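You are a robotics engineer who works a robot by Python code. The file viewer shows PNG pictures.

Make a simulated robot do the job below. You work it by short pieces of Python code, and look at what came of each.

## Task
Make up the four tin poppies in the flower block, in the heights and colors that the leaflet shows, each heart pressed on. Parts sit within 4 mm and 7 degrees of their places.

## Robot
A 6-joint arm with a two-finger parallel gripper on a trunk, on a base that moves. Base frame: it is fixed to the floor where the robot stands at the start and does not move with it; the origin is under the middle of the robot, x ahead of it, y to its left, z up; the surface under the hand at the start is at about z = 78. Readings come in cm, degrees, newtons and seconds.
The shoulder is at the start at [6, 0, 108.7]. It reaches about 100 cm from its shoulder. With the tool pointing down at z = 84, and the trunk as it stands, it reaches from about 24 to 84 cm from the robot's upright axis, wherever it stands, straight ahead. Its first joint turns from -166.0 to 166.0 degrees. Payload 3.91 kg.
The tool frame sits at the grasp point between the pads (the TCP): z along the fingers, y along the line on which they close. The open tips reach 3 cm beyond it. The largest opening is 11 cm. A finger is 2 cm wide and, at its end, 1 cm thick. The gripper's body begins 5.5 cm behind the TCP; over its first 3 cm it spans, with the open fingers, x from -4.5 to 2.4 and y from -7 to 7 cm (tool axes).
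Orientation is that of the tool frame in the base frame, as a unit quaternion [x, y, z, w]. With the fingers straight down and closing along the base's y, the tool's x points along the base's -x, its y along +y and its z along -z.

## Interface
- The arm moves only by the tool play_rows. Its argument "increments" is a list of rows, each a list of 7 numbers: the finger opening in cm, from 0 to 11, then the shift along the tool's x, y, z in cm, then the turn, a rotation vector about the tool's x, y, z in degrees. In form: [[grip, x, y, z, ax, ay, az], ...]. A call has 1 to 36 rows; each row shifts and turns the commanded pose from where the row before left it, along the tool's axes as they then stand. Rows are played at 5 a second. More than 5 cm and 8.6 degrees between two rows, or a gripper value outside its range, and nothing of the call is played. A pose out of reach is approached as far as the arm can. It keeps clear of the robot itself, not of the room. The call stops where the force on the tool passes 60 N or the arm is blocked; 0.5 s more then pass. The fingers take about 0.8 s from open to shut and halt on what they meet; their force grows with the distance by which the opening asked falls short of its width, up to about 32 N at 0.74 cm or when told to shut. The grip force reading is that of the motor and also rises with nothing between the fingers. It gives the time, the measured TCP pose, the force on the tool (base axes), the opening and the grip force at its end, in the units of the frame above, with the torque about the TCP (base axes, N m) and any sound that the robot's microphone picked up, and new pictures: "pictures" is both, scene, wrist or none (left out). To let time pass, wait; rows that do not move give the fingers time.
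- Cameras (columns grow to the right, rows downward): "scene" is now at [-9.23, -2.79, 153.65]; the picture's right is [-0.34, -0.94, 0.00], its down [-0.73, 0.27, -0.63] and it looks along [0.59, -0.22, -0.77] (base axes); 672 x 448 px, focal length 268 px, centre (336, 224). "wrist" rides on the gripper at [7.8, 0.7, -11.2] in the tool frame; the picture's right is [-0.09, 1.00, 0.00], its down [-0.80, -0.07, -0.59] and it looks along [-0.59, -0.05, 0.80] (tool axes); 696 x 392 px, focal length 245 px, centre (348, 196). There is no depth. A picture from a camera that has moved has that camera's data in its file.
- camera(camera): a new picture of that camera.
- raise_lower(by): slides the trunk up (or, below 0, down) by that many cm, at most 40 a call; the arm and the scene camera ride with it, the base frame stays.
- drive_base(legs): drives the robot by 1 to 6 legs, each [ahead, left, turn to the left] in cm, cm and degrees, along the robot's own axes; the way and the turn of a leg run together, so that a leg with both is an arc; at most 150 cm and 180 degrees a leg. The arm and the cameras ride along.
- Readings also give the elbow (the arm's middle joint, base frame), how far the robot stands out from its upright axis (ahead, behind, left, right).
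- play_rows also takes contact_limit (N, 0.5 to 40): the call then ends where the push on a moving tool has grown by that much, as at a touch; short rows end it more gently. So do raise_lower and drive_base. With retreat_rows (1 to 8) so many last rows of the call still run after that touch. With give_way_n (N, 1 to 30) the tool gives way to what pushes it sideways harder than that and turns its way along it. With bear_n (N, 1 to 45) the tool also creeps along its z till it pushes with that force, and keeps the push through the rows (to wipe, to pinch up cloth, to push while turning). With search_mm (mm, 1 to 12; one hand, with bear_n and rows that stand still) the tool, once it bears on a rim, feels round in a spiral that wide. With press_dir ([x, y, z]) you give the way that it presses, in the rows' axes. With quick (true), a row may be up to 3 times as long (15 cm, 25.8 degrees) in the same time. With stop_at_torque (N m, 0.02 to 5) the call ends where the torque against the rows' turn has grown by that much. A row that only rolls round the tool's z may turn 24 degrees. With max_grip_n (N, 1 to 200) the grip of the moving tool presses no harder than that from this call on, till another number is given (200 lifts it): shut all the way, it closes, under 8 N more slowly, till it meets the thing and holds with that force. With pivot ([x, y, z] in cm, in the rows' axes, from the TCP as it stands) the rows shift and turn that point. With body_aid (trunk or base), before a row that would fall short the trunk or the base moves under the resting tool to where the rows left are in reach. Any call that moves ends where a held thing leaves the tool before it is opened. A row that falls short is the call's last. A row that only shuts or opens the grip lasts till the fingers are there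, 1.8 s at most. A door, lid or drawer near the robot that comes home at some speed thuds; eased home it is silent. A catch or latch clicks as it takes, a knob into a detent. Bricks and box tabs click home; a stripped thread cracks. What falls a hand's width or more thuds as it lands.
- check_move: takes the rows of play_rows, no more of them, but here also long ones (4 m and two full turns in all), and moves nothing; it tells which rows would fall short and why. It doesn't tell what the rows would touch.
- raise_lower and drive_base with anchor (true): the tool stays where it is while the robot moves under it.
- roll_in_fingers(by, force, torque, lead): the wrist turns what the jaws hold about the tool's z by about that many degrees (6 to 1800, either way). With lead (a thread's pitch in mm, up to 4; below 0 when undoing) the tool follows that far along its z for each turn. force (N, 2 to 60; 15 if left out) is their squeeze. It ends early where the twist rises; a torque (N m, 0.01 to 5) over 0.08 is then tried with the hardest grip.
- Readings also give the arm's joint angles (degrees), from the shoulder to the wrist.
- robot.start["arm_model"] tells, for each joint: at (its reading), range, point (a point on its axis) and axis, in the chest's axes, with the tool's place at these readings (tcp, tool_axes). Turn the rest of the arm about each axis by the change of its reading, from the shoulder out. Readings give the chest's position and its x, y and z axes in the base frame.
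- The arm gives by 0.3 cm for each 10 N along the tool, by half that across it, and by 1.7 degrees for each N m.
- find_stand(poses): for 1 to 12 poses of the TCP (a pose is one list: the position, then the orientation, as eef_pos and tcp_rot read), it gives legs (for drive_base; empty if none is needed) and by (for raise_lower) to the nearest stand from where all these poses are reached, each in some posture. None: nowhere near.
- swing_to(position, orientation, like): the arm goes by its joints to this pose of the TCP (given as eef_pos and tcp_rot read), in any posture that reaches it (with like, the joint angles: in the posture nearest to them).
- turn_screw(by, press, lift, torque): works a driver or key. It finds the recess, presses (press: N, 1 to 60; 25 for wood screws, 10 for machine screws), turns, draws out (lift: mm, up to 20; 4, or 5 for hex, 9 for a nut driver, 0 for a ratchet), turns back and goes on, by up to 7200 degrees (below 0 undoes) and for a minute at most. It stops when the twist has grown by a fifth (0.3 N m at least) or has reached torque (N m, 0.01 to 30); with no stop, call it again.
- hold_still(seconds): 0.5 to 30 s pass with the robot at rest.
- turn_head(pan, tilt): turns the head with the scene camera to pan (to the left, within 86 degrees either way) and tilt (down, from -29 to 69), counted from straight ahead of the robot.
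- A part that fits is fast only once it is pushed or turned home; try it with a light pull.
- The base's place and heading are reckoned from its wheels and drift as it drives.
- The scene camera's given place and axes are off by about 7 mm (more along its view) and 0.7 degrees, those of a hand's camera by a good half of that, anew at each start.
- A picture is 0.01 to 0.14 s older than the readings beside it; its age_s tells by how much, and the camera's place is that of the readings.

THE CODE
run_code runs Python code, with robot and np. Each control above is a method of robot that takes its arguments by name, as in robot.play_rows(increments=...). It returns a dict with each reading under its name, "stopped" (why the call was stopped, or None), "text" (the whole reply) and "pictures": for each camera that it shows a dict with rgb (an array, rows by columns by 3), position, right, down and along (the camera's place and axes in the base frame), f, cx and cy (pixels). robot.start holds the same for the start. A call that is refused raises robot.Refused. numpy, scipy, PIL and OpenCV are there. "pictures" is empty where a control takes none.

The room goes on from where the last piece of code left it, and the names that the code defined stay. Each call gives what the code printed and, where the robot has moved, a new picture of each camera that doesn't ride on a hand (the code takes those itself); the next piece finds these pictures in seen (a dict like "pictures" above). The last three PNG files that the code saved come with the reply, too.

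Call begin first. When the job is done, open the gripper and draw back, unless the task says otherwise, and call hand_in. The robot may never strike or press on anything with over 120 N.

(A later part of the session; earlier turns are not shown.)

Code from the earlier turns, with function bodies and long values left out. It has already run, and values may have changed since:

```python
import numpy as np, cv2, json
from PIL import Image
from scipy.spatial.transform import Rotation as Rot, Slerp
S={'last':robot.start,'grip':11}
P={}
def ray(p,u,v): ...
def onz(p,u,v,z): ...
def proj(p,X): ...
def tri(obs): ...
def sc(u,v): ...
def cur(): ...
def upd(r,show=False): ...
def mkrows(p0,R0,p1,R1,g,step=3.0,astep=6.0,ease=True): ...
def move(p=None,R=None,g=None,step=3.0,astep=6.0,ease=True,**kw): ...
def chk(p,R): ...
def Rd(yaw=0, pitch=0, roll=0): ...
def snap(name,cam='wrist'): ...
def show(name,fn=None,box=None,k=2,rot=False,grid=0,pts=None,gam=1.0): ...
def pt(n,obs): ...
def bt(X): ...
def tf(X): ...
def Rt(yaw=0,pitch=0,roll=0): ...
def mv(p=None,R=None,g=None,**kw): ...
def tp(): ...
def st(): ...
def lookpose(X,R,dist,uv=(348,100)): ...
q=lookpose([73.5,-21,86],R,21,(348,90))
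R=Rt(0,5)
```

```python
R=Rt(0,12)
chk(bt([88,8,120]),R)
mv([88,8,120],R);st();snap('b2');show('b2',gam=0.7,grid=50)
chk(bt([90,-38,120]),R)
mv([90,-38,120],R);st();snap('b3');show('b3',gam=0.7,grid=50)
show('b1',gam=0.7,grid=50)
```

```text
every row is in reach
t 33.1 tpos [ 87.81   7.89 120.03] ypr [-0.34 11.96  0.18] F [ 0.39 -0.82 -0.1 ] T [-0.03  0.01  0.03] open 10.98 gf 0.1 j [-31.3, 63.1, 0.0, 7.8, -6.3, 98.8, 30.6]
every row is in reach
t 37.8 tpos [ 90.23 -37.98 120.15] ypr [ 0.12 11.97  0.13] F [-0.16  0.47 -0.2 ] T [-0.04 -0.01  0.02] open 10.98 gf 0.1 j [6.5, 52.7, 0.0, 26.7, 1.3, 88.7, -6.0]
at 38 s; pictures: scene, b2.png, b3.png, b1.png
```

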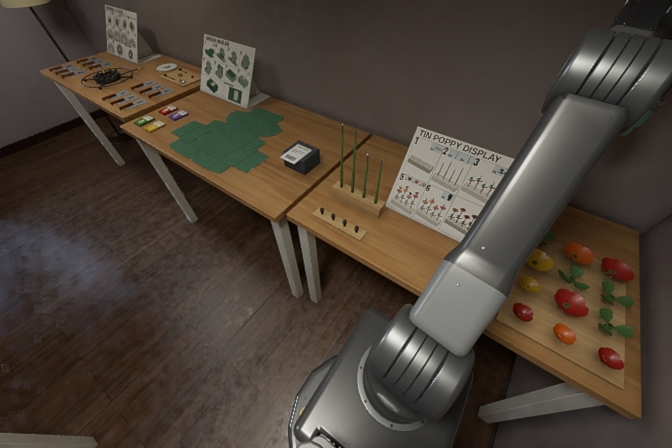

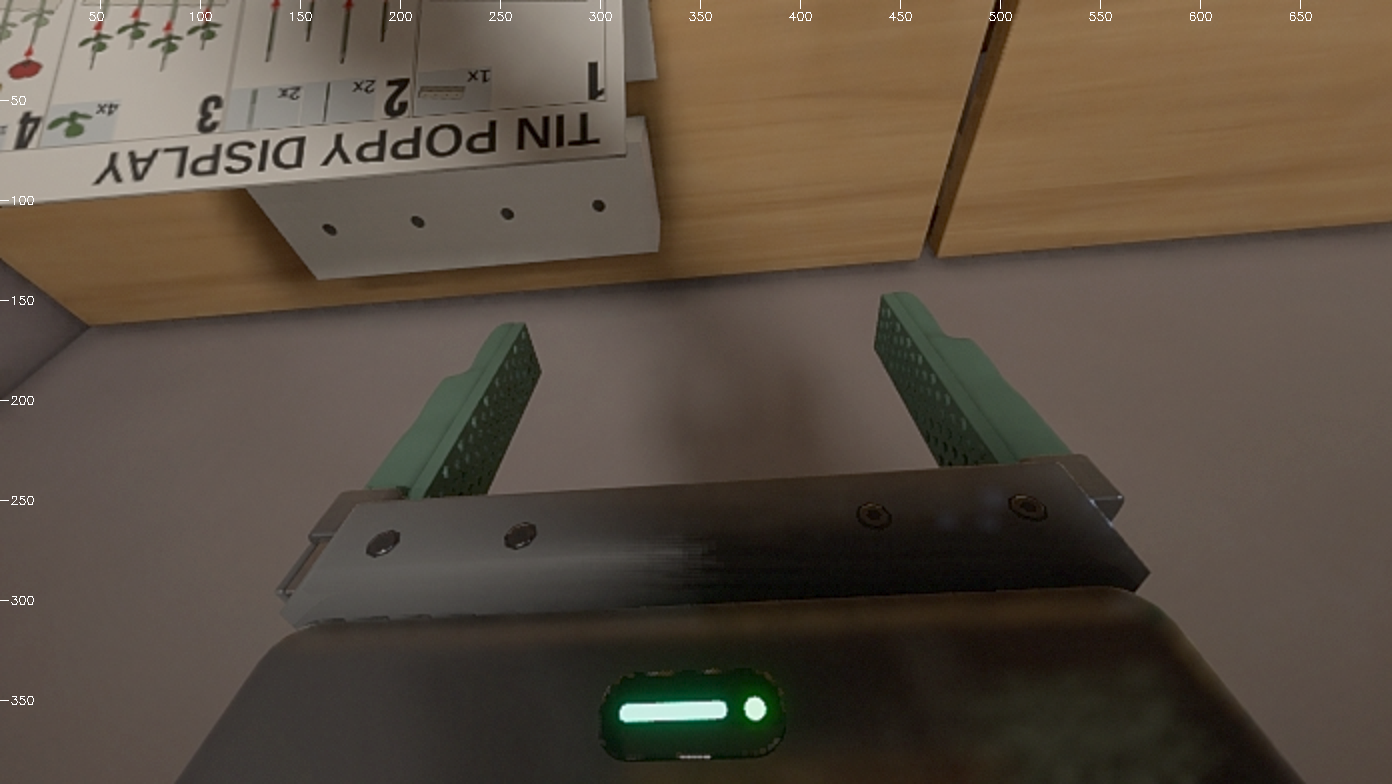

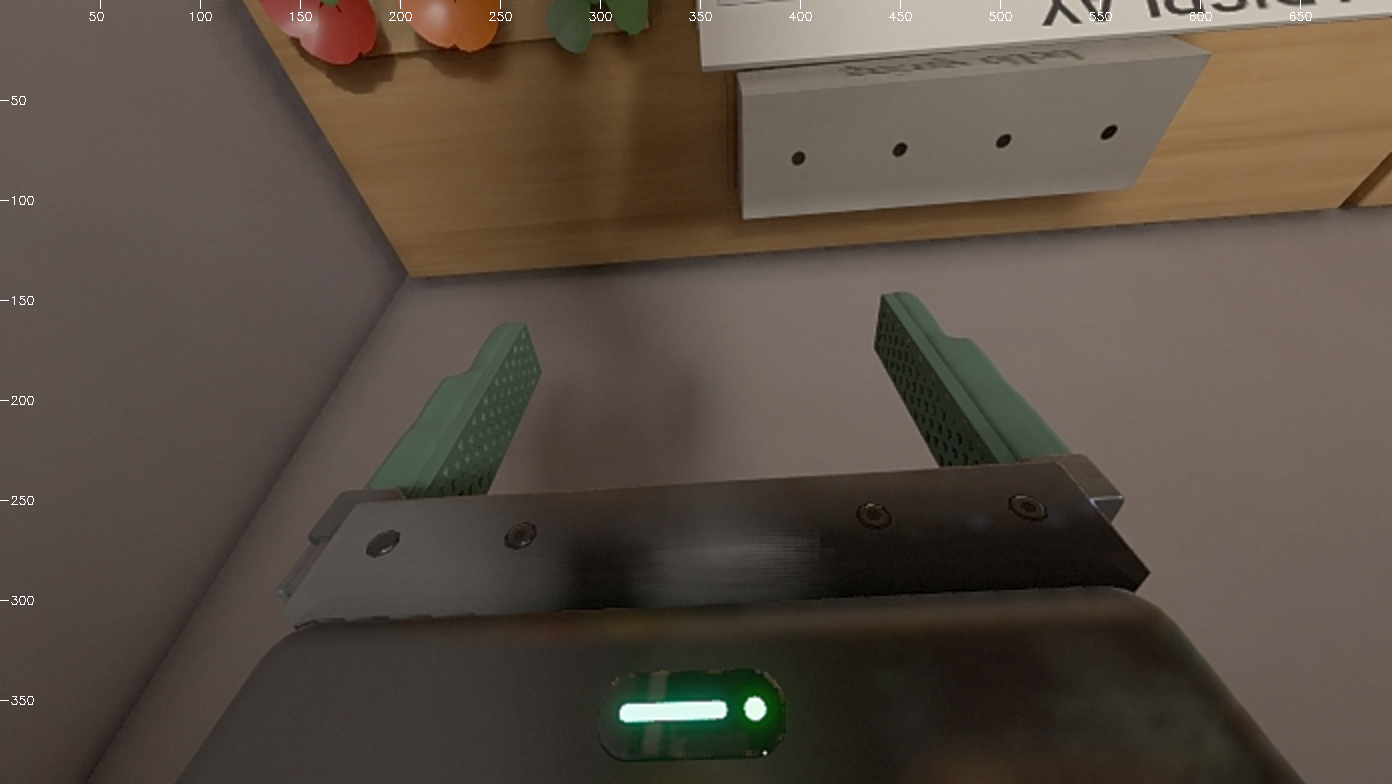

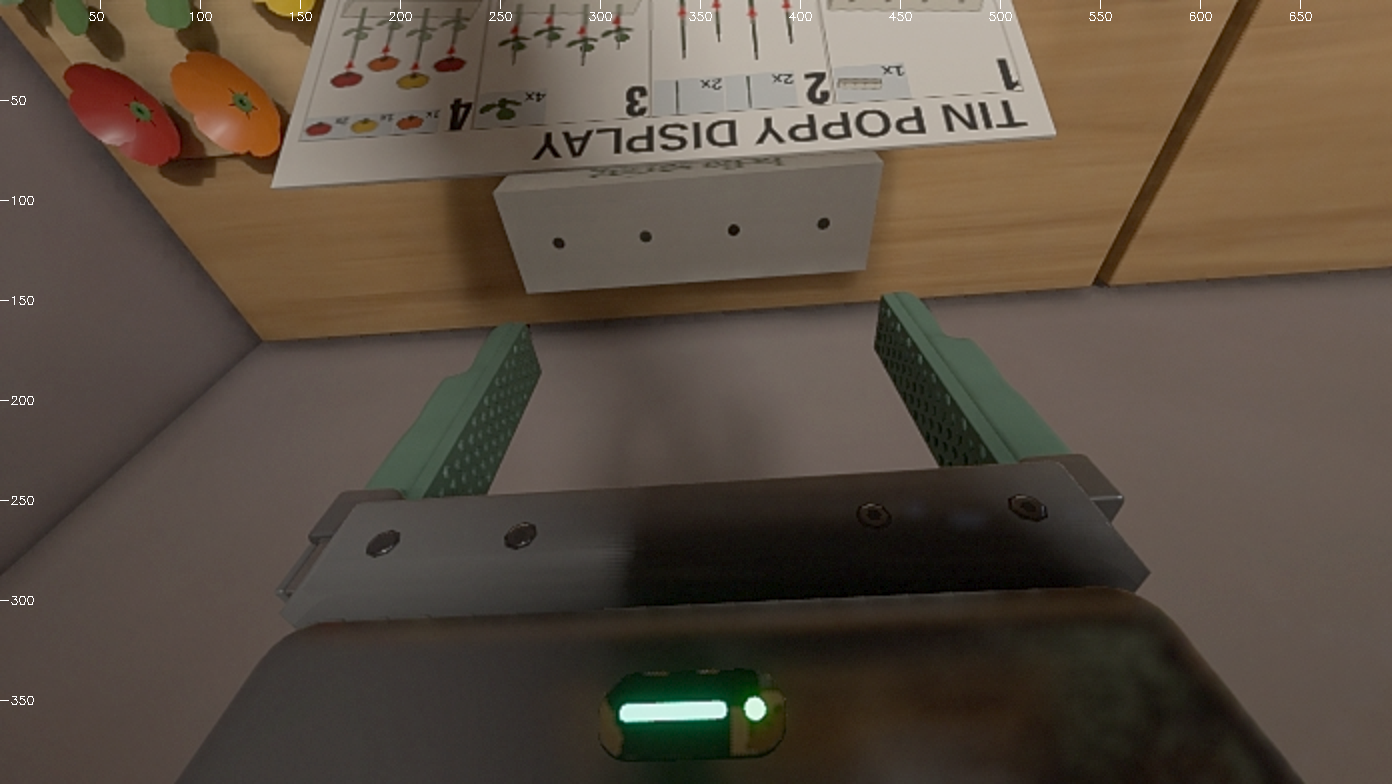

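```python
def T2(n,**o):
    X,e=tri([(P[k],u/2,v/2) for k,(u,v) in o.items()]);print(n,tf(X),[list(x) for x in np.array(e).tolist()]);return tf(X)
T2('h1',b1=(823.5,223.5),b2=(598.5,206),b3=(1109,132))
T2('h2',b1=(733.5,230.5),b2=(507.5,214),b3=(1003.5,141))
T2('h3',b1=(645.5,236.5),b2=(418,221.5),b3=(900,149.5))
T2('h4',b1=(559,243),b2=(329.5,229.5),b3=(798.5,158.5))
T2('blk back left',b1=(865,270),b2=(659,251),b3=(1130,188))
T2('blk back right',b1=(527,294),b2=(317,279),b3=(743,219))
T2('blk front left',b1=(882,166),b3=(1211,54))
T2('blk front right',b1=(494,191),b3=(741,85))
T2('leaflet tl',b1=(1056,135),b2=(626,155))
T2('leaflet tr',b1=(272,187),b3=(702,71))
T2('table br',b1=(262,341),b2=(90,325),b3=(411,277))
T2('table bl',b1=(1093,285),b2=(919,259),b3=(1338,208))
print(tf(onz(P['b2'],656/2,78/2,80)),tf(onz(P['b2'],645/2,116/2,80)))
```

```text
h1 [100.33  -1.75  84.37] [[-0.1, -0.2], [-0.1, -0.6], [-0.1, 0.8]]
h2 [100.31 -10.75  84.29] [[0.1, -0.3], [-0.2, -0.5], [-0.2, 0.9]]
h3 [100.25 -19.75  84.19] [[-0.0, -0.2], [-0.1, -0.5], [-0.1, 0.9]]
h4 [100.2  -28.78  84.18] [[-0.3, -0.2], [-0.0, -0.5], [0.1, 0.8]]
blk back left [105.97   3.27  84.13] [[0.0, -0.3], [-0.1, -0.4], [-0.2, 0.7]]
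blk back right [105.67 -33.88  84.15] [[-0.3, -0.6], [0.1, -0.1], [0.1, 0.7]]
blk front left [95.02  3.15 84.42] [[0.1, -1.3], [-0.6, 1.7]]
blk front right [ 94.37 -33.83  83.42] [[-0.6, -2.3], [0.2, 3.0]]
leaflet tl [ 87.76   4.96 104.72] [[-0.1, 0.6], [-0.1, -0.6]]
leaflet tr [ 86.93 -37.12 104.4 ] [[-0.1, -0.2], [-0.0, 0.2]]
table br [113.58 -74.91  77.22] [[-0.1, -0.3], [-0.2, -0.5], [0.2, 0.9]]
table bl [113.83  33.7   78.34] [[-0.8, 0.4], [0.3, -0.5], [0.7, 0.1]]
[91.5   5.02 80.  ] [94.45  3.55 80.  ]
at 38 s; pictures: none, as the robot has not moved
```

```python
mv([70,-52,120],Rt(0,0))
mv([70,-53,102],Rt(0,0));st();snap('t1');show('t1',gam=0.7,grid=50)
mv([55,-53,96],Rt(0,20));st();snap('t2');show('t2',gam=0.7,grid=50)
```

```text
t 43.2 tpos [ 69.88 -52.89 102.03] ypr [-0. -0.  0.] F [ 0.19 -0.25 -0.1 ] T [0.03 0.   0.02] open 10.98 gf 0.0 j [23.4, 45.5, 0.0, 69.7, 0.0, 64.8, -22.9]
t 46.0 tpos [ 55.22 -53.12  95.88] ypr [-0.05 19.87 -0.05] F [-0.1  0.6  0.5] T [ 0.03 -0.01 -0.01] open 10.98 gf 0.1 j [36.7, 35.5, 0.0, 100.9, 24.1, 29.3, -55.8]
at 46 s; pictures: scene, t1.png, t2.png
```

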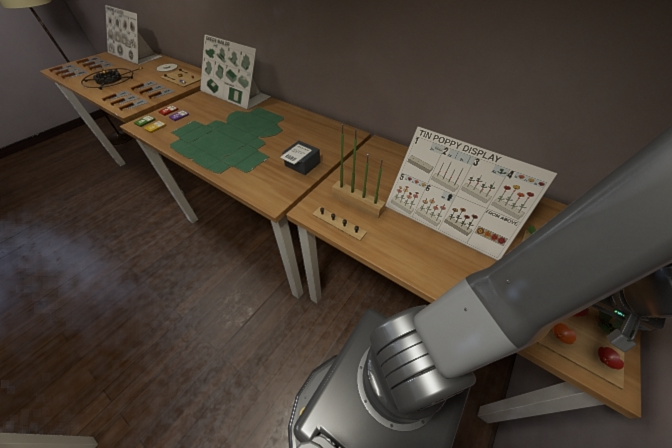

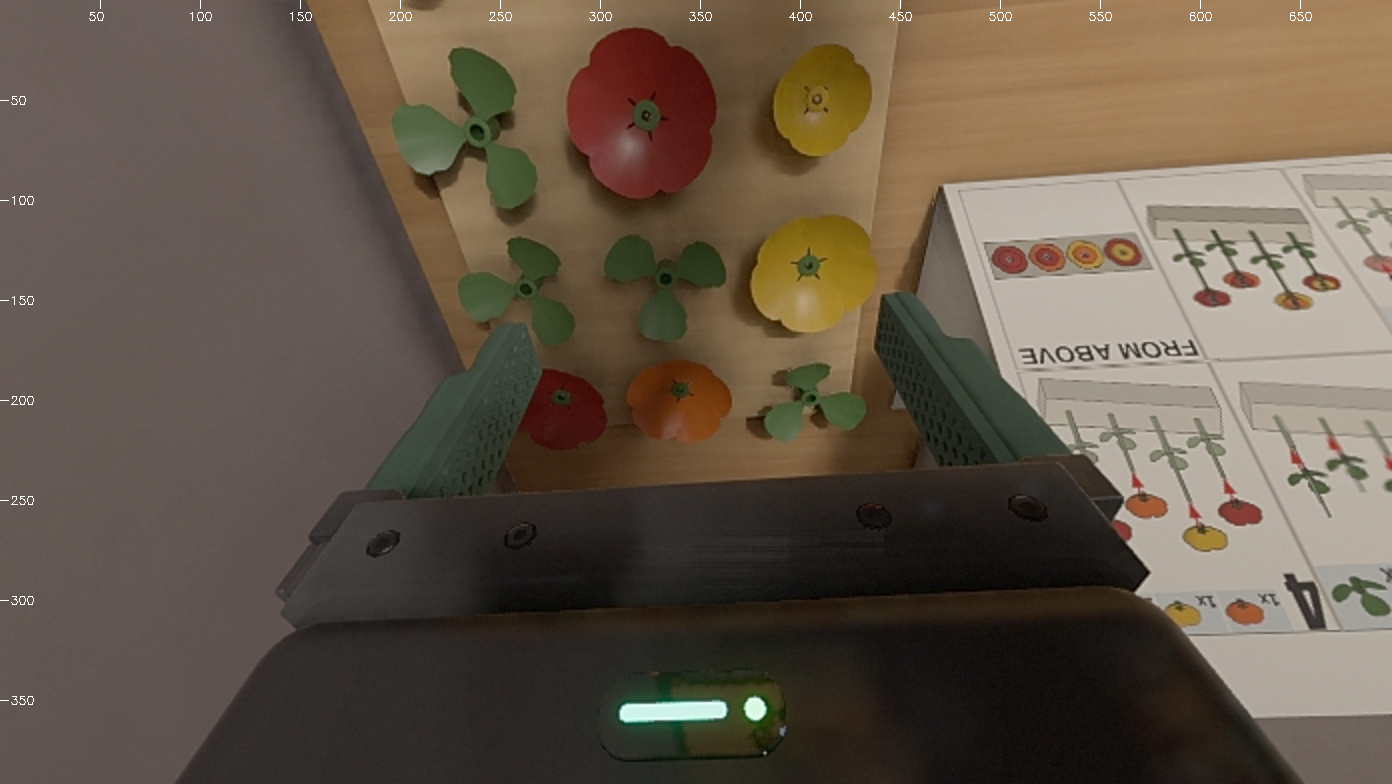

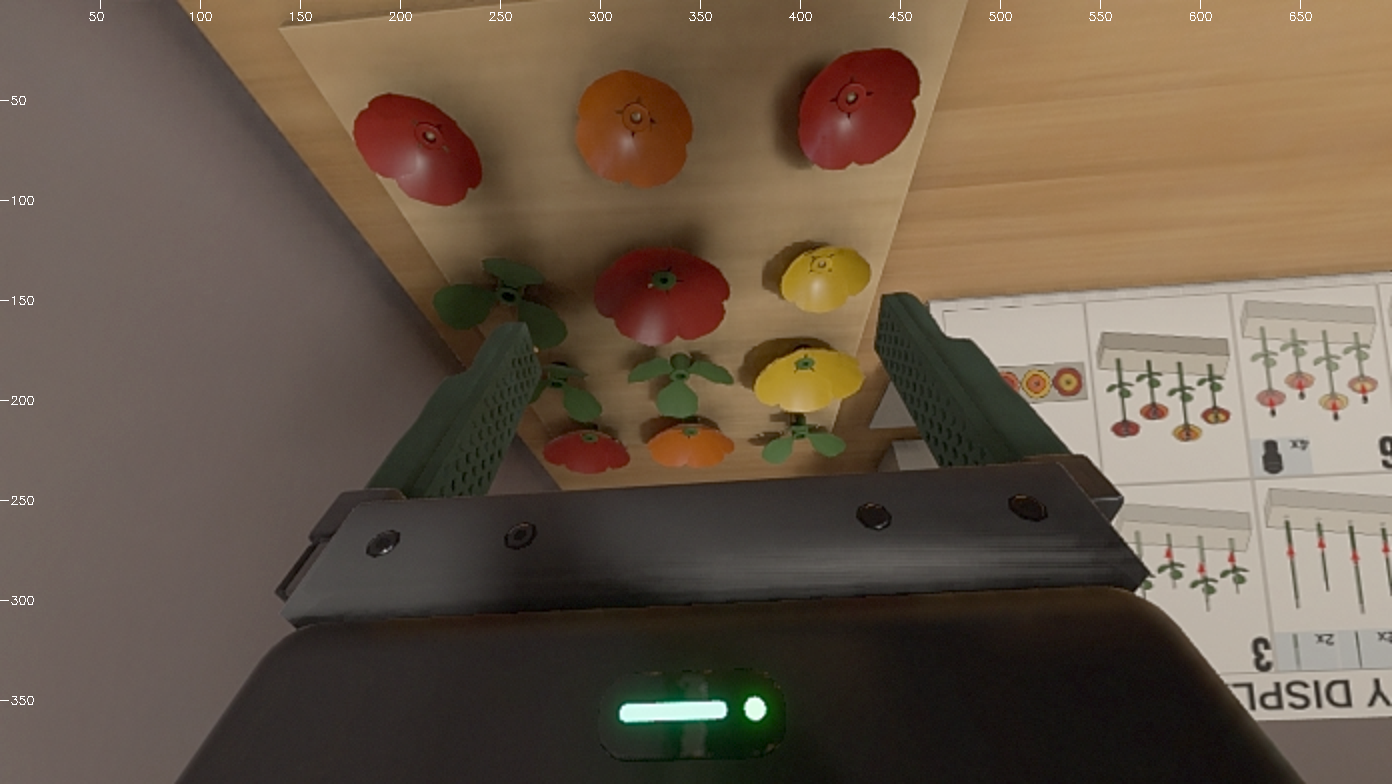

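```python
R=Rt(0,25)
q=lookpose([75,-25,86],R,19,(348,90));print(q)
mv([58,-40,102],Rt(0,20))
mv([62,-25,100],R)
mv(q,R);st();snap('l2');show('l2',box=(120,0,600,230),k=3,rot=True,gam=0.7)
q=lookpose([75,-7,86],R,19,(348,90));print(q)
mv(q,R);st();snap('l3');show('l3',box=(120,0,600,230),k=3,rot=True,gam=0.7)
```

```text
[ 74.98 -25.23  94.28]
t 52.9 tpos [ 74.88 -25.4   94.33] ypr [-0.19 24.96 -0.12] F [-0.19 -0.38  0.  ] T [-0.    0.01 -0.02] open 10.98 gf 0.1 j [-6.1, 43.9, 0.0, 96.2, -11.4, 15.3, 17.2]
[74.98 -7.23 94.28]
t 55.6 tpos [74.95 -7.14 94.41] ypr [-0.19 24.96 -0.12] F [ 0.18  1.33 -0.8 ] T [-0.03 -0.02  0.02] open 10.98 gf 0.0 j [-25.8, 46.9, 0.0, 93.9, -34.4, 19.7, 57.2]
at 56 s; pictures: scene, l2.png, l3.png
```

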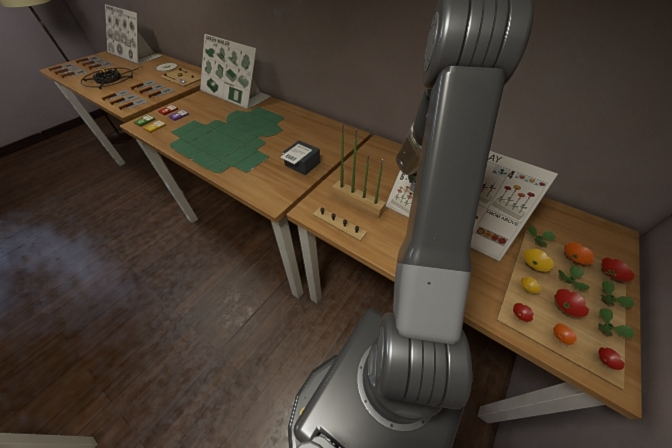

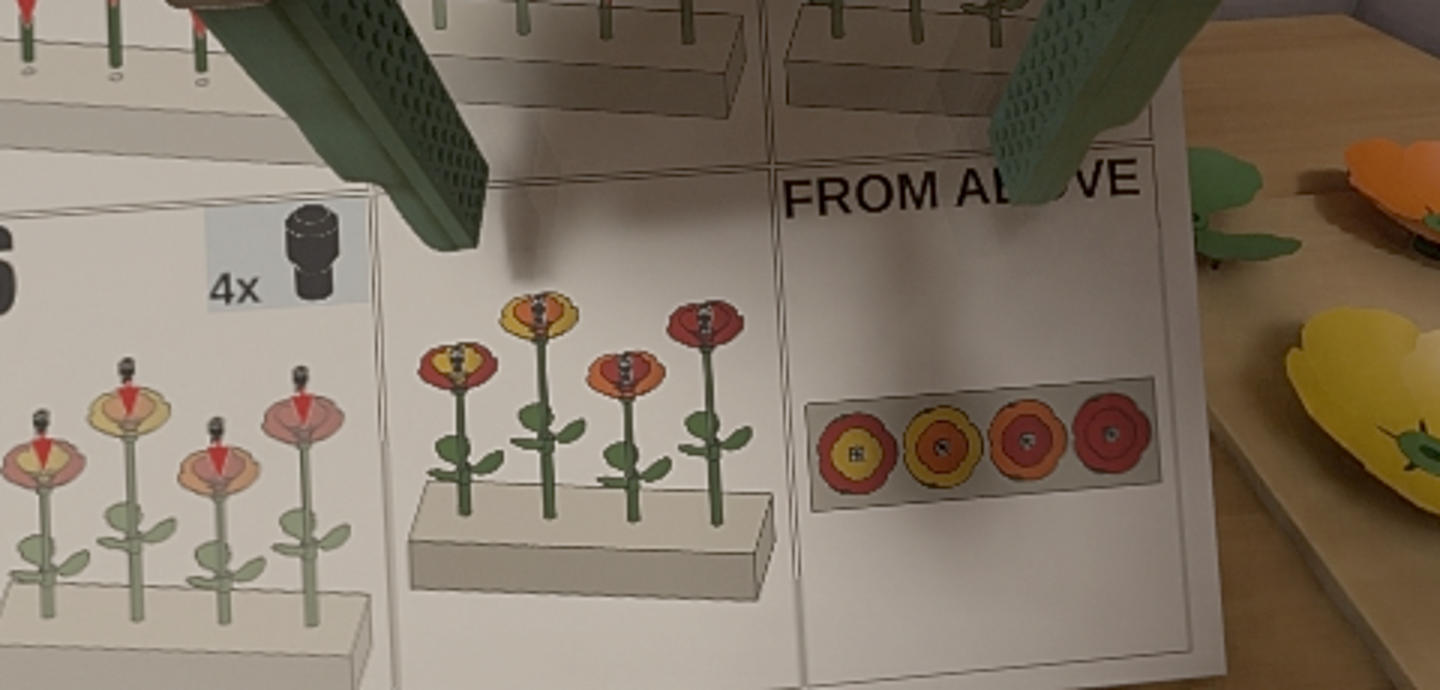

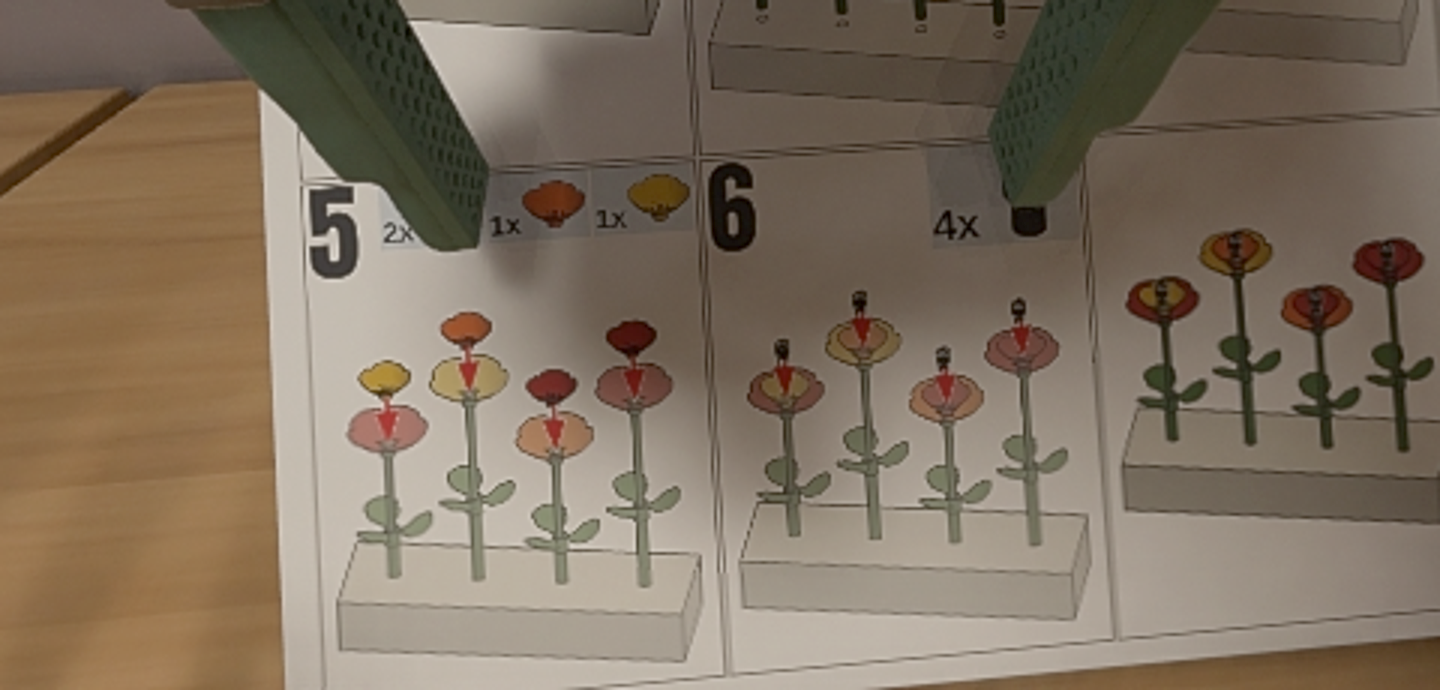

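```python
mv([62,-20,104],Rt(0,15));st()
AM=robot.start['arm_model']
at=np.array(AM['at']);pts=np.array(AM['point']);axs=np.array(AM['axis']);rng=np.array(AM['range'])
tcp0=np.array(AM['tcp']);Rt0=np.array(AM['tool_axes']).T
def chest():
    l=S['last'];return np.array(l['chest position']),np.array(l['chest axes']).T
def fk(q,ch=None):
    cp,cR=ch or chest()
    M=np.eye(3);t=np.zeros(3);J=[];A=[]
    for i in range(7):
        J.append(M@pts[i]+t);A.append(M@axs[i])
        if i==2:continue
        Ri=Rot.from_rotvec(axs[i]/np.linalg.norm(axs[i])*np.radians(q[i]-at[i])).as_matrix()
        t=t+M@(pts[i]-Ri@pts[i]);M=M@Ri
    return cR@(M@tcp0+t)+cp,Rot.from_matrix(cR@M@Rt0),np.array(J)@cR.T+cp,np.array(A)@cR.T
from scipy.optimize import least_squares
idx=[0,1,3,4,5,6]
def ik(p,R,q0=None,ch=None):
    q0=np.array(S['last']['joint angles'] if q0 is None else q0,float)
    def f(x):
        q=np.zeros(7);q[idx]=x;P_,R_,_,_=fk(q,ch)
        return np.r_[P_-p,20*(R_*R.inv()).as_rotvec()]
    lo,hi=rng[idx,0],rng[idx,1]
    s_=least_squares(f,np.clip(q0[idx],lo+.1,hi-.1),bounds=(lo,hi))
    q=np.zeros(7);q[idx]=s_.x
    return q,np.linalg.norm(s_.fun)
p,R,J,A=fk(S['last']['joint angles']);print(tf(p),tf(J),S['last']['elbow'],tf(chest()[0]))
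print(S['last']['text'])
r=upd(robot.turn_head(pan=0,tilt=69));P['hd']=r['pictures']['scene'];show('hd',gam=0.7)
```

```text
t 58.6 tpos [ 62.23 -20.01 104.01] ypr [-0.06 15.39  0.02] F [-1.26 -0.33  0.  ] T [ 0.02 -0.    0.03] open 10.98 gf 0.1 j [-16.1, 23.1, 0.0, 107.2, -7.5, 35.1, 22.1]
[ 62.03 -20.01 103.96] [[ 19.24 -24.42  90.66]
 [ 19.24 -24.41 108.66]
 [ 24.09 -22.97 120.52]
 [ 31.   -20.91 150.17]
 [ 36.32 -19.33 138.91]
 [ 56.58 -20.02 123.72]
 [ 58.44 -20.02 116.97]] [22.59, -29.8, 150.15] [ 13.33 -24.45 108.64]
t: 58.6
eef_pos: [52.33, -39.18, 104.01]
tcp_rot: [0.164, 0.977, -0.022, 0.132]
force: [-1.3, 0.1, 0.0]
torque: [0.02, -0.01, 0.03]
opening: 10.98
gripper_force: 0.1
joint angles: [-16.1, 23.1, 0.0, 107.2, -7.5, 35.1, 22.1]
elbow: [22.59, -29.8, 150.15]
joints allow a turn about the tool's z of: [150.0, -190.0]
trunk travel left (down, up): [-50.2, 3.8]
robot x, y, heading: [4.6, -27.66, -18.2]
stands out: [51.7, 28.0, 28.0, 28.0]
chest position: [4.64, -27.46, 108.64]
chest axes: [[0.9482, -0.3175, -0.0007], [0.3175, 0.9482, -0.0003], [0.0008, 0.0, 1.0]]
head pan, tilt: [35.0, 49.9]
at 60 s; pictures: scene, hd.png
```

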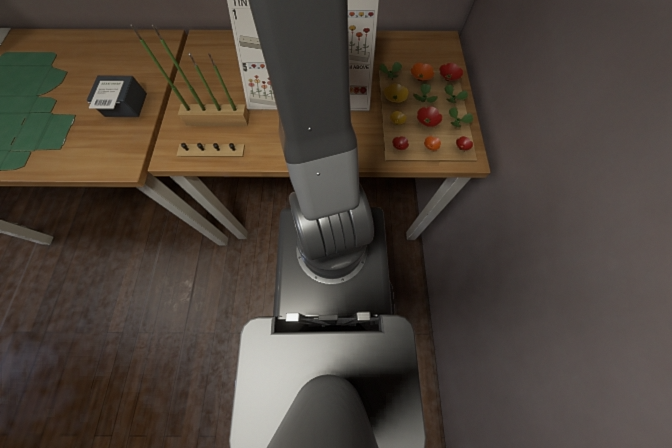

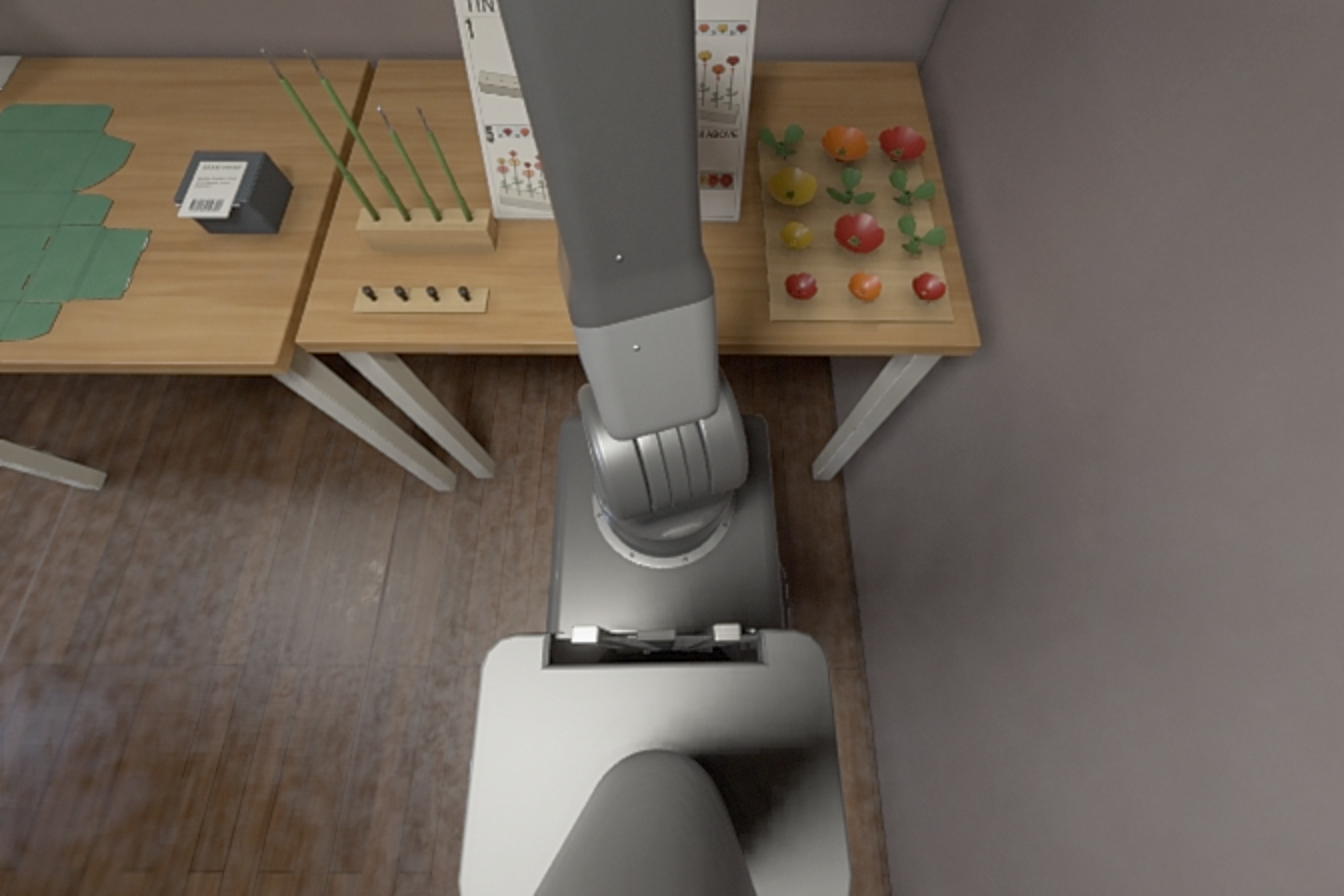

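```python
print('platform front',tf(onz(P['hd'],760/2,417/2,90.7)),tf(onz(P['hd'],565/2,419/2,90.7)))
def plan(wps,q0=None,ch=None,n=8,verbose=True):
    q=np.array(S['last']['joint angles'] if q0 is None else q0,float)
    p0,R0,_,_=fk(q,ch);ok=True
    for p1,R1 in wps:
        p1=bt(p1);rv=(R0.inv()*R1).as_rotvec();mx=0;dq=0
        for t in np.linspace(0,1,n+1)[1:]:
            qn,e=ik(p0+(p1-p0)*t,R0*Rot.from_rotvec(rv*t),q,ch);mx=max(mx,e);dq=max(dq,np.abs(qn-q).max());q=qn
        J=tf(fk(q,ch)[2])
        if verbose:print(tf(p1),'err %.2f dq %.0f'%(mx,dq),'q',np.round(q[idx]),'elbow',np.round(J[3]),'wrist',np.round(J[5]))
        ok&=mx<0.2;p0,R0=p1,R1
    return ok,q
plan([([58,-55,100],Rt(0,15)),([57,-56,98],Rt(0,70)),([56,-57,90],Rt(0,70))])
```

```text
platform front [ 30.1  -35.24  90.7 ] [ 29.63 -11.02  90.7 ]
[ 58. -55. 100.] err 0.00 dq 9 q [ 35.  35.  93.  13.  41. -43.] elbow [ 36. -36. 147.] wrist [ 53. -55. 120.]
[ 57. -56.  98.] err 0.00 dq 17 q [  63.   47.  102.  104.   59. -148.] elbow [ 32. -49. 142.] wrist [ 38. -56. 105.]
[ 56. -57.  90.] err 0.00 dq 2 q [  65.   60.   99.  107.   62. -159.] elbow [ 34. -56. 135.] wrist [ 37. -57.  97.]
at 60 s; pictures: none, as the robot has not moved
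```

```python
upd(robot.turn_head(pan=0,tilt=55))
mv([58,-55,100],Rt(0,15));mv([57,-56,98],Rt(0,65));mv([56,-57,90.5],Rt(0,65));st()
snap('t3');show('t3',box=(100,0,600,250),k=3,rot=True,gam=0.7)
```

```text
t 69.6 tpos [ 56.12 -57.01  90.66] ypr [ 0.12 65.09 -0.39] F [-0.24 -0.82  0.7 ] T [-0.01 -0.03  0.02] open 10.98 gf 0.0 j [63.7, 56.1, 0.0, 100.2, 104.5, 56.6, -155.0]
at 70 s; pictures: scene, t3.png
```

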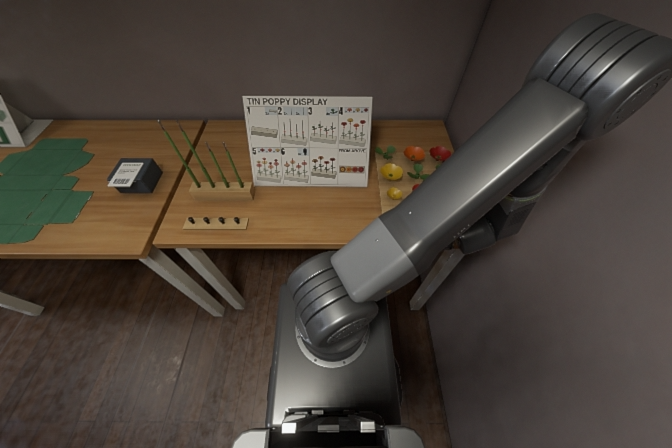

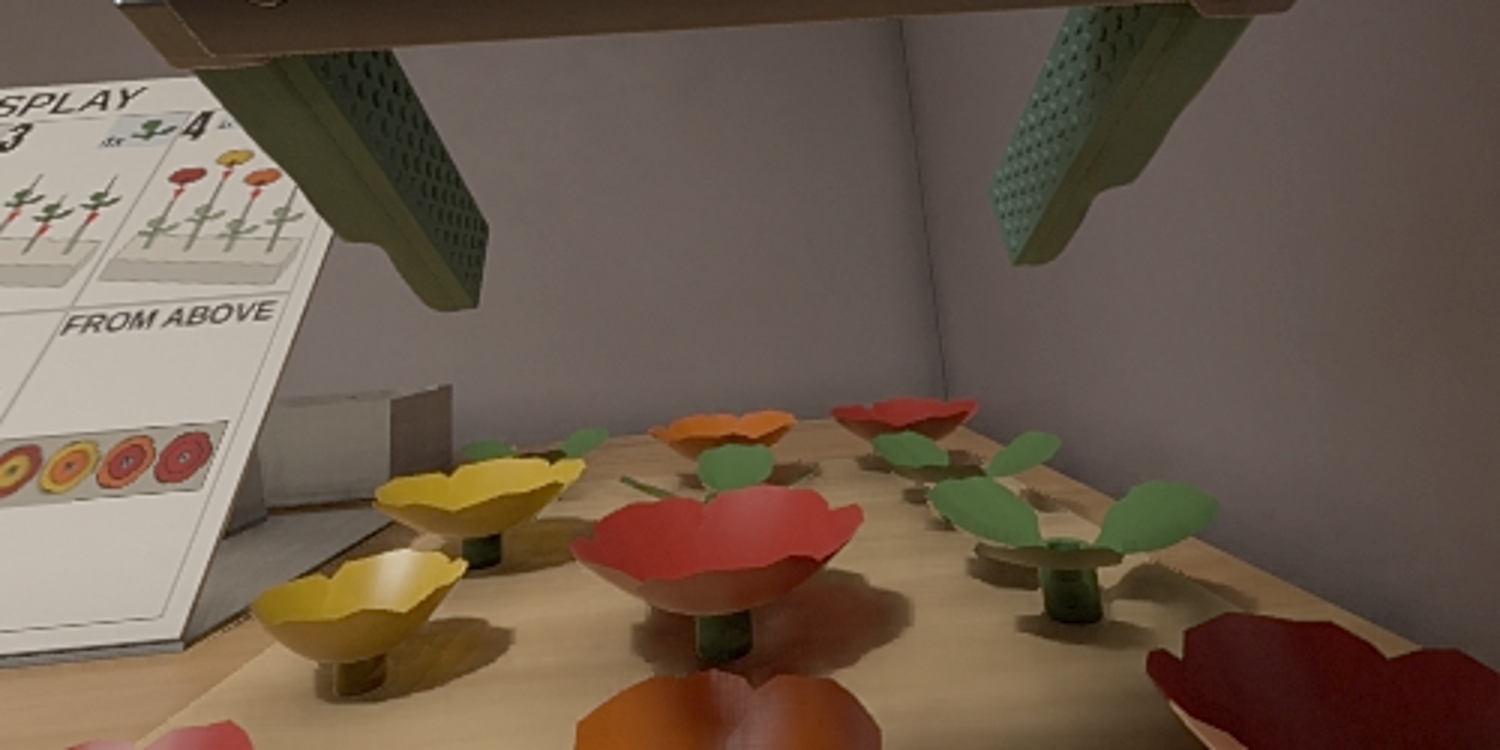

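```python
show('t3',box=(150,15,330,135),k=7,rot=True,gam=0.7)
mv([57,-56,98],Rt(0,65));mv([58,-55,100],Rt(0,10))
for k,p in P.items():
    if 'tcp' in p:
        p0,R0=p['tcp'];Rc=Rot.from_matrix(np.array([p['right'],p['down'],p['along']]).T)
        print(k,R0.inv().apply(p['position']-p0),np.degrees((R0.inv()*Rc).as_rotvec()))
```

```text
w1 [  7.71   0.63 -10.87] [-27.62 -30.27  91.48]
w2 [  7.76   0.61 -11.  ] [-27.58 -30.1   91.44]
l1 [  7.9    0.6  -10.97] [-27.58 -29.97  91.45]
b1 [  7.87   0.72 -11.06] [-27.68 -30.05  91.45]
b2 [  7.72   0.88 -11.13] [-27.51 -30.09  91.39]
b3 [  7.99   0.76 -11.06] [-27.48 -30.22  91.48]
t1 [  7.78   0.52 -11.08] [-27.64 -30.2   91.53]
t2 [  7.9    0.8  -10.98] [-27.61 -30.21  91.41]
l2 [  7.86   0.65 -11.1 ] [-27.74 -30.16  91.59]
l3 [  7.96   0.7  -10.9 ] [-27.57 -30.24  91.48]
t3 [  8.02   0.77 -11.11] [-27.84 -30.01  91.43]
at 74 s; pictures: scene, t3.png
```

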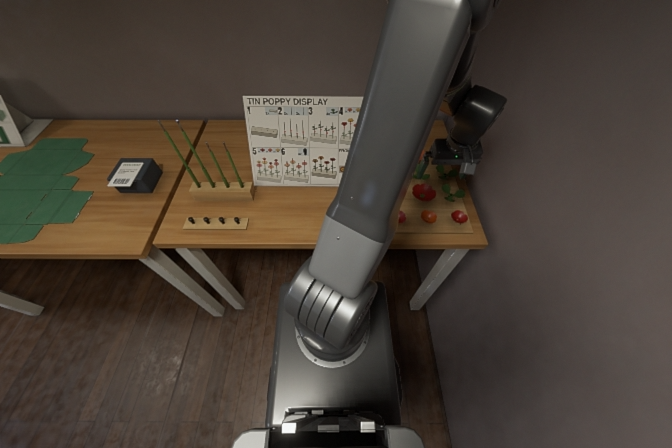

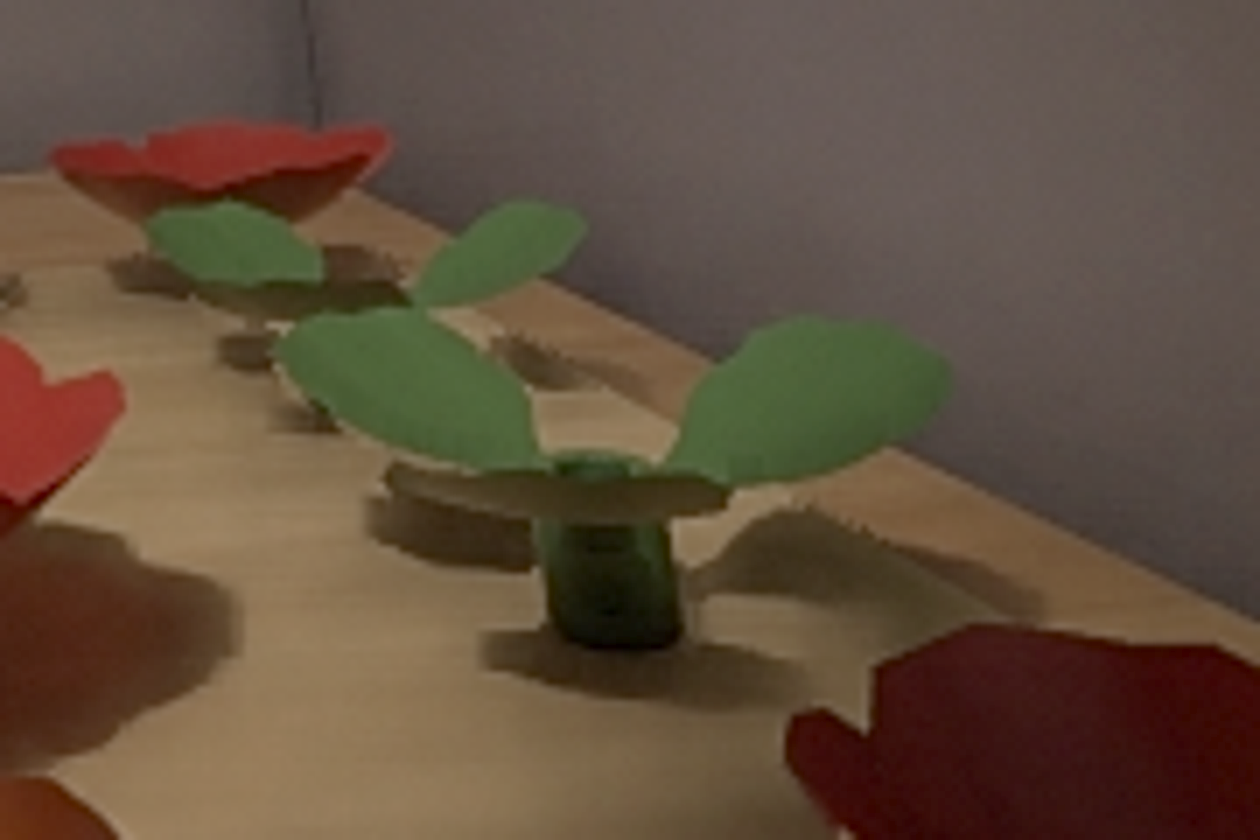

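```python
mv([56,-50,116],Rt(0,0))
upd(robot.raise_lower(by=3.5))
upd(robot.turn_head(pan=0,tilt=65))
r=upd(robot.drive_base(legs=[[0,5,0],[13,0,0]],contact_limit=10),True)
P['hd2']=r['pictures']['scene'];show('hd2',gam=0.7);st();print(tf(chest()[0]))
```

```text
t: 83.1
eef_pos: [50.68, -65.11, 119.47]
tcp_rot: [0.168, 0.986, -0.001, 0.003]
force: [0.7, -0.2, -0.5]
torque: [0.0, -0.02, 0.01]
opening: 10.98
gripper_force: 0.0
joint angles: [26.9, 20.8, 0.0, 83.7, 0.0, 75.2, -26.3]
elbow: [31.59, -36.32, 153.78]
trunk travel left (down, up): [-53.5, 0.5]
robot x, y, heading: [18.65, -26.93, -18.7]
stands out: [50.5, 28.0, 28.0, 32.9]
chest position: [18.6, -26.86, 111.87]
chest axes: [[0.9471, -0.3208, -0.0011], [0.3208, 0.9471, 0.0007], [0.0008, -0.001, 1.0]]
head pan, tilt: [0.0, 64.9]
t 83.1 tpos [ 69.12 -45.06 119.47] ypr [-0.34  0.36 -0.06] F [ 0.73  0.04 -0.5 ] T [ 0.01 -0.02  0.01] open 10.98 gf 0.0 j [26.9, 20.8, 0.0, 83.7, 0.0, 75.2, -26.3]
[ 26.33 -19.34 111.87]
at 83 s; pictures: scene, hd2.png
```

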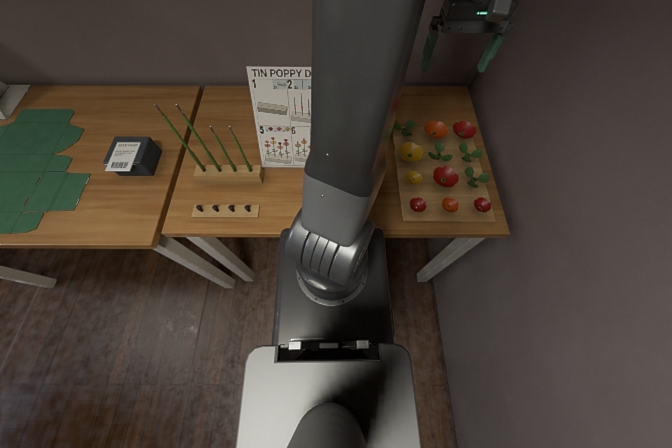

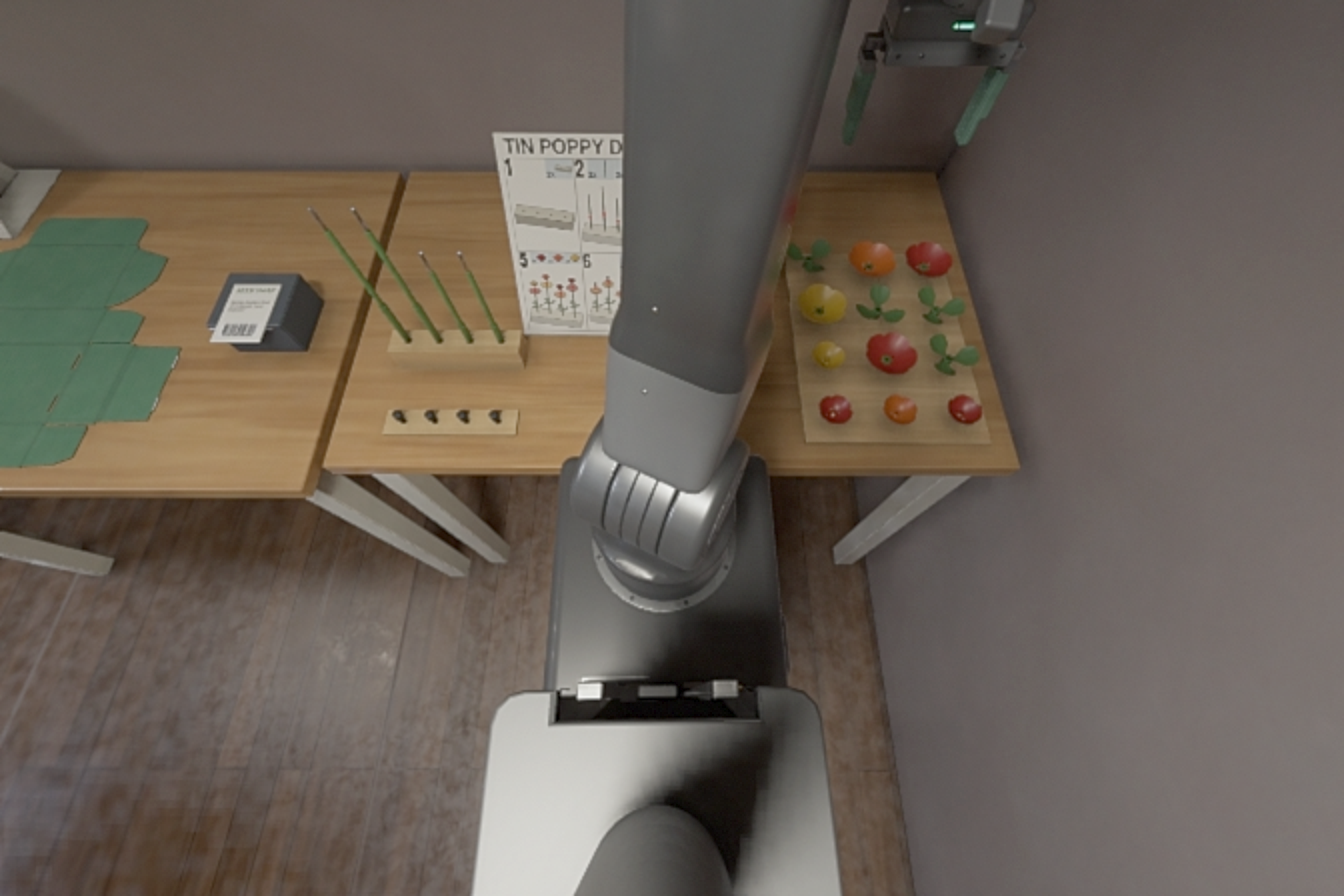

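```python
def segd(Q,a,b):
    a=np.array(a,float);b=np.array(b,float);t=np.clip((Q-a)@(b-a)/((b-a)@(b-a)),0,1);return np.linalg.norm(Q-a-t[:,None]*(b-a),axis=1)
def boxd(Q,lo,hi):return np.linalg.norm(np.maximum(np.maximum(np.array(lo)-Q,Q-np.array(hi)),0),axis=1)
OB={'table':lambda Q:boxd(Q,[47.5,-75,70],[114,200,78.8]),
    'backwall':lambda Q:114.5-Q[:,0],'rwall':lambda Q:Q[:,1]+75.5,
    'block':lambda Q:boxd(Q,[94.5,-34,78],[106,3.5,84.5]),
    'tray':lambda Q:boxd(Q,[51,-70,78],[90,-39,83.5]),
    'rack':lambda Q:boxd(Q,[63,5,78],[69,26,111.5])}
def leafd(Q):
    a=np.array([71.,0,78.8]);b=np.array([87.6,0,104.8]);Q2=Q.copy();Q2[:,1]=np.maximum(np.maximum(-37.5-Q[:,1],Q[:,1]-5.5),0);return segd(Q2,a,b)
OB['leaflet']=leafd
def handpts(g):
    L=[]
    for s_ in(-1,1):
        for x in(-1,1):
            for z in(3,0,-3):L+=[[x,s_*g/2,z,0],[x,s_*(g/2+(1 if z==3 else 1.6)),z,0]]
    for x in(-4.5,-1,2.4):
        for y in(-7,-3.5,0,3.5,7):
            for z in(-5.5,-8.5):L.append([x,y,z,0])
    L+=[[8,0.7,-12.5,3],[0,0,-12,5],[0,0,-17,5.5]]
    return np.array(L,float)
def clear(q,g=11,ch=None,skip=()):
    p,R,J,A=fk(q,ch);H=handpts(g);Q=tf(p+R.apply(H[:,:3]));rad=H[:,3];J=tf(J)
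    L=[J[5]+(J[4]-J[5])*t for t in np.linspace(0,1,5)]+[J[3]]+[J[1]+(J[3]-J[1])*t for t in(.5,.75)]
    Q=np.vstack([Q,L]);rad=np.r_[rad,[6.5]*5,9,7,7]
    return min((float((f(Q)-rad).min()),k) for k,f in OB.items() if k not in skip)
def plan(wps,q0=None,ch=None,n=8,verbose=True,g=11,skip=()):
    q=np.array(S['last']['joint angles'] if q0 is None else q0,float)
    p0,R0,_,_=fk(q,ch);ok=True;cm=(99,'')
    for p1,R1 in wps:
        p1=bt(p1);rv=(R0.inv()*R1).as_rotvec();mx=0;dq=0;c=(99,'')
        for t in np.linspace(0,1,n+1)[1:]:
            qn,e=ik(p0+(p1-p0)*t,R0*Rot.from_rotvec(rv*t),q,ch);mx=max(mx,e);dq=max(dq,np.abs(qn-q).max());q=qn;c=min(c,clear(q,g,ch,skip))
        if verbose:print(tf(p1),'err %.2f dq %.0f'%(mx,dq),'q',np.round(q[idx]),'clear %.1f %s'%c)
        ok&=mx<0.2;p0,R0=p1,R1;cm=min(cm,c)
    return ok,q,cm
views=[]
for (y,pi,ro,X,d) in [(0,10,0,(78,-22,90),28),(35,10,0,(78,-22,90),28),(70,5,0,(76,-22,87),30),(70,5,-20,(76,-22,87),32),(20,0,-22,(76,-20,87),30),(0,-12,0,(76,-16,87),32),(-35,5,0,(76,-16,87),28),(-70,5,0,(76,-16,87),30),(-70,5,20,(76,-18,87),32),(-20,0,22,(76,-18,87),30),(0,25,0,(80,-16,93),24),(0,25,15,(80,-16,93),26),(0,25,-15,(80,-16,93),26),(0,15,0,(80,-16,93),34)]:
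    R=Rt(y,pi,ro);views.append((lookpose(X,R,d,(348,90)),R))
plan([([69,-30,119],Rt(0,0))]+views)
```

```text
[ 69. -30. 119.] err 0.00 dq 3 q [ 7. 13. 94. -0. 73. -6.] clear 20.9 leaflet
[ 76.61 -22.06 106.28] err 0.00 dq 4 q [ -5.  27. 101.  -1.  42.   6.] clear 7.3 leaflet
[ 76.89 -22.85 106.28] err 0.00 dq 6 q [ -1.  28.  98.   8.  46. -39.] clear 4.1 leaflet
[ 75.82 -22.56 105.24] err 0.00 dq 4 q [ -2.  30.  96.   6.  52. -71.] clear 3.1 leaflet
[ 69.12 -20.67 105.93] err 0.00 dq 7 q [-11.  17. 122. -17.  22. -43.] clear 3.9 leaflet
[ 74.62 -13.26 103.9 ] err 0.00 dq 16 q [-26.  32. 106. -30.  48.  28.] clear 7.4 leaflet
[ 80.74 -15.98 106.62] err 0.00 dq 5 q [-10.  39.  79.   2.  73.  10.] clear 4.8 leaflet
[ 75.99 -16.07 103.34] err 0.00 dq 7 q [-14.  32. 101.  -5.  45.  53.] clear 3.4 leaflet
[ 75.78 -15.45 105.24] err 0.00 dq 5 q [-16.  30.  98.  -6.  51.  90.] clear 3.0 leaflet
[ 69.16 -19.32 105.94] err 0.00 dq 4 q [-11.  17. 120.  -4.  23.  84.] clear 3.9 leaflet
[ 74.6  -24.78 103.89] err 0.00 dq 18 q [10. 31. 97. 28. 52. -7.] clear 7.4 leaflet
[ 76.9  -16.14 105.22] err 0.00 dq 14 q [-14.  26. 114. -21.  18.  34.] clear 6.2 leaflet
[ 75.89 -19.8  106.33] err 0.00 dq 9 q [  1.  23. 105.  31.  30. -28.] clear 6.2 leaflet
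[ 75.87 -12.39 106.37] err 0.00 dq 18 q [-25.  27. 115. -50.  32.  71.] clear 6.3 leaflet
[ 74.37 -15.94 114.39] err 0.00 dq 8 q [-15.  15. 102.  -5.  48.  18.] clear 7.2 leaflet
at 83 s; pictures: none, as the robot has not moved
```

```python
def snap(name,cam='wrist'):
    p=robot.camera(camera=cam)['pictures'][cam];p=dict(p);p['tcp']=cur();p['q']=np.array(S['last']['joint angles']);p['ch']=chest();p['open']=S['last']['opening'];P[name]=p;return p
def still(n=2):return upd(robot.play_rows(increments=[[S['grip'],0,0,0,0,0,0]]*n))
mv([69,-30,119],Rt(0,0))
for i,(p,R) in enumerate(views):
    r=mv(p+[-0.5,0,1.5],R)
    if r['stopped']:break
    still();snap(f'c{i}')['cmd']=(bt(p+[-0.5,0,1.5]),R)
st()
ims=[P[f'c{i}']['rgb'] for i in range(len(views))]+[np.zeros((392,696,3),np.uint8)]*2
Image.fromarray(np.vstack([np.hstack([x[:250] for x in ims[j*4:j*4+4]]) for j in range(4)])).resize((1856,667)).save('m.png')
```

```text
t 124.5 tpos [ 73.91 -15.89 115.66] ypr [ 0.2  15.15 -0.05] F [-0.34 -0.86  0.5 ] T [-0.02  0.06 -0.01] open 10.98 gf 0.0 j [-15.1, 13.4, 0.0, 102.0, -5.1, 50.0, 18.0]
at 125 s; pictures: scene, m.png
```

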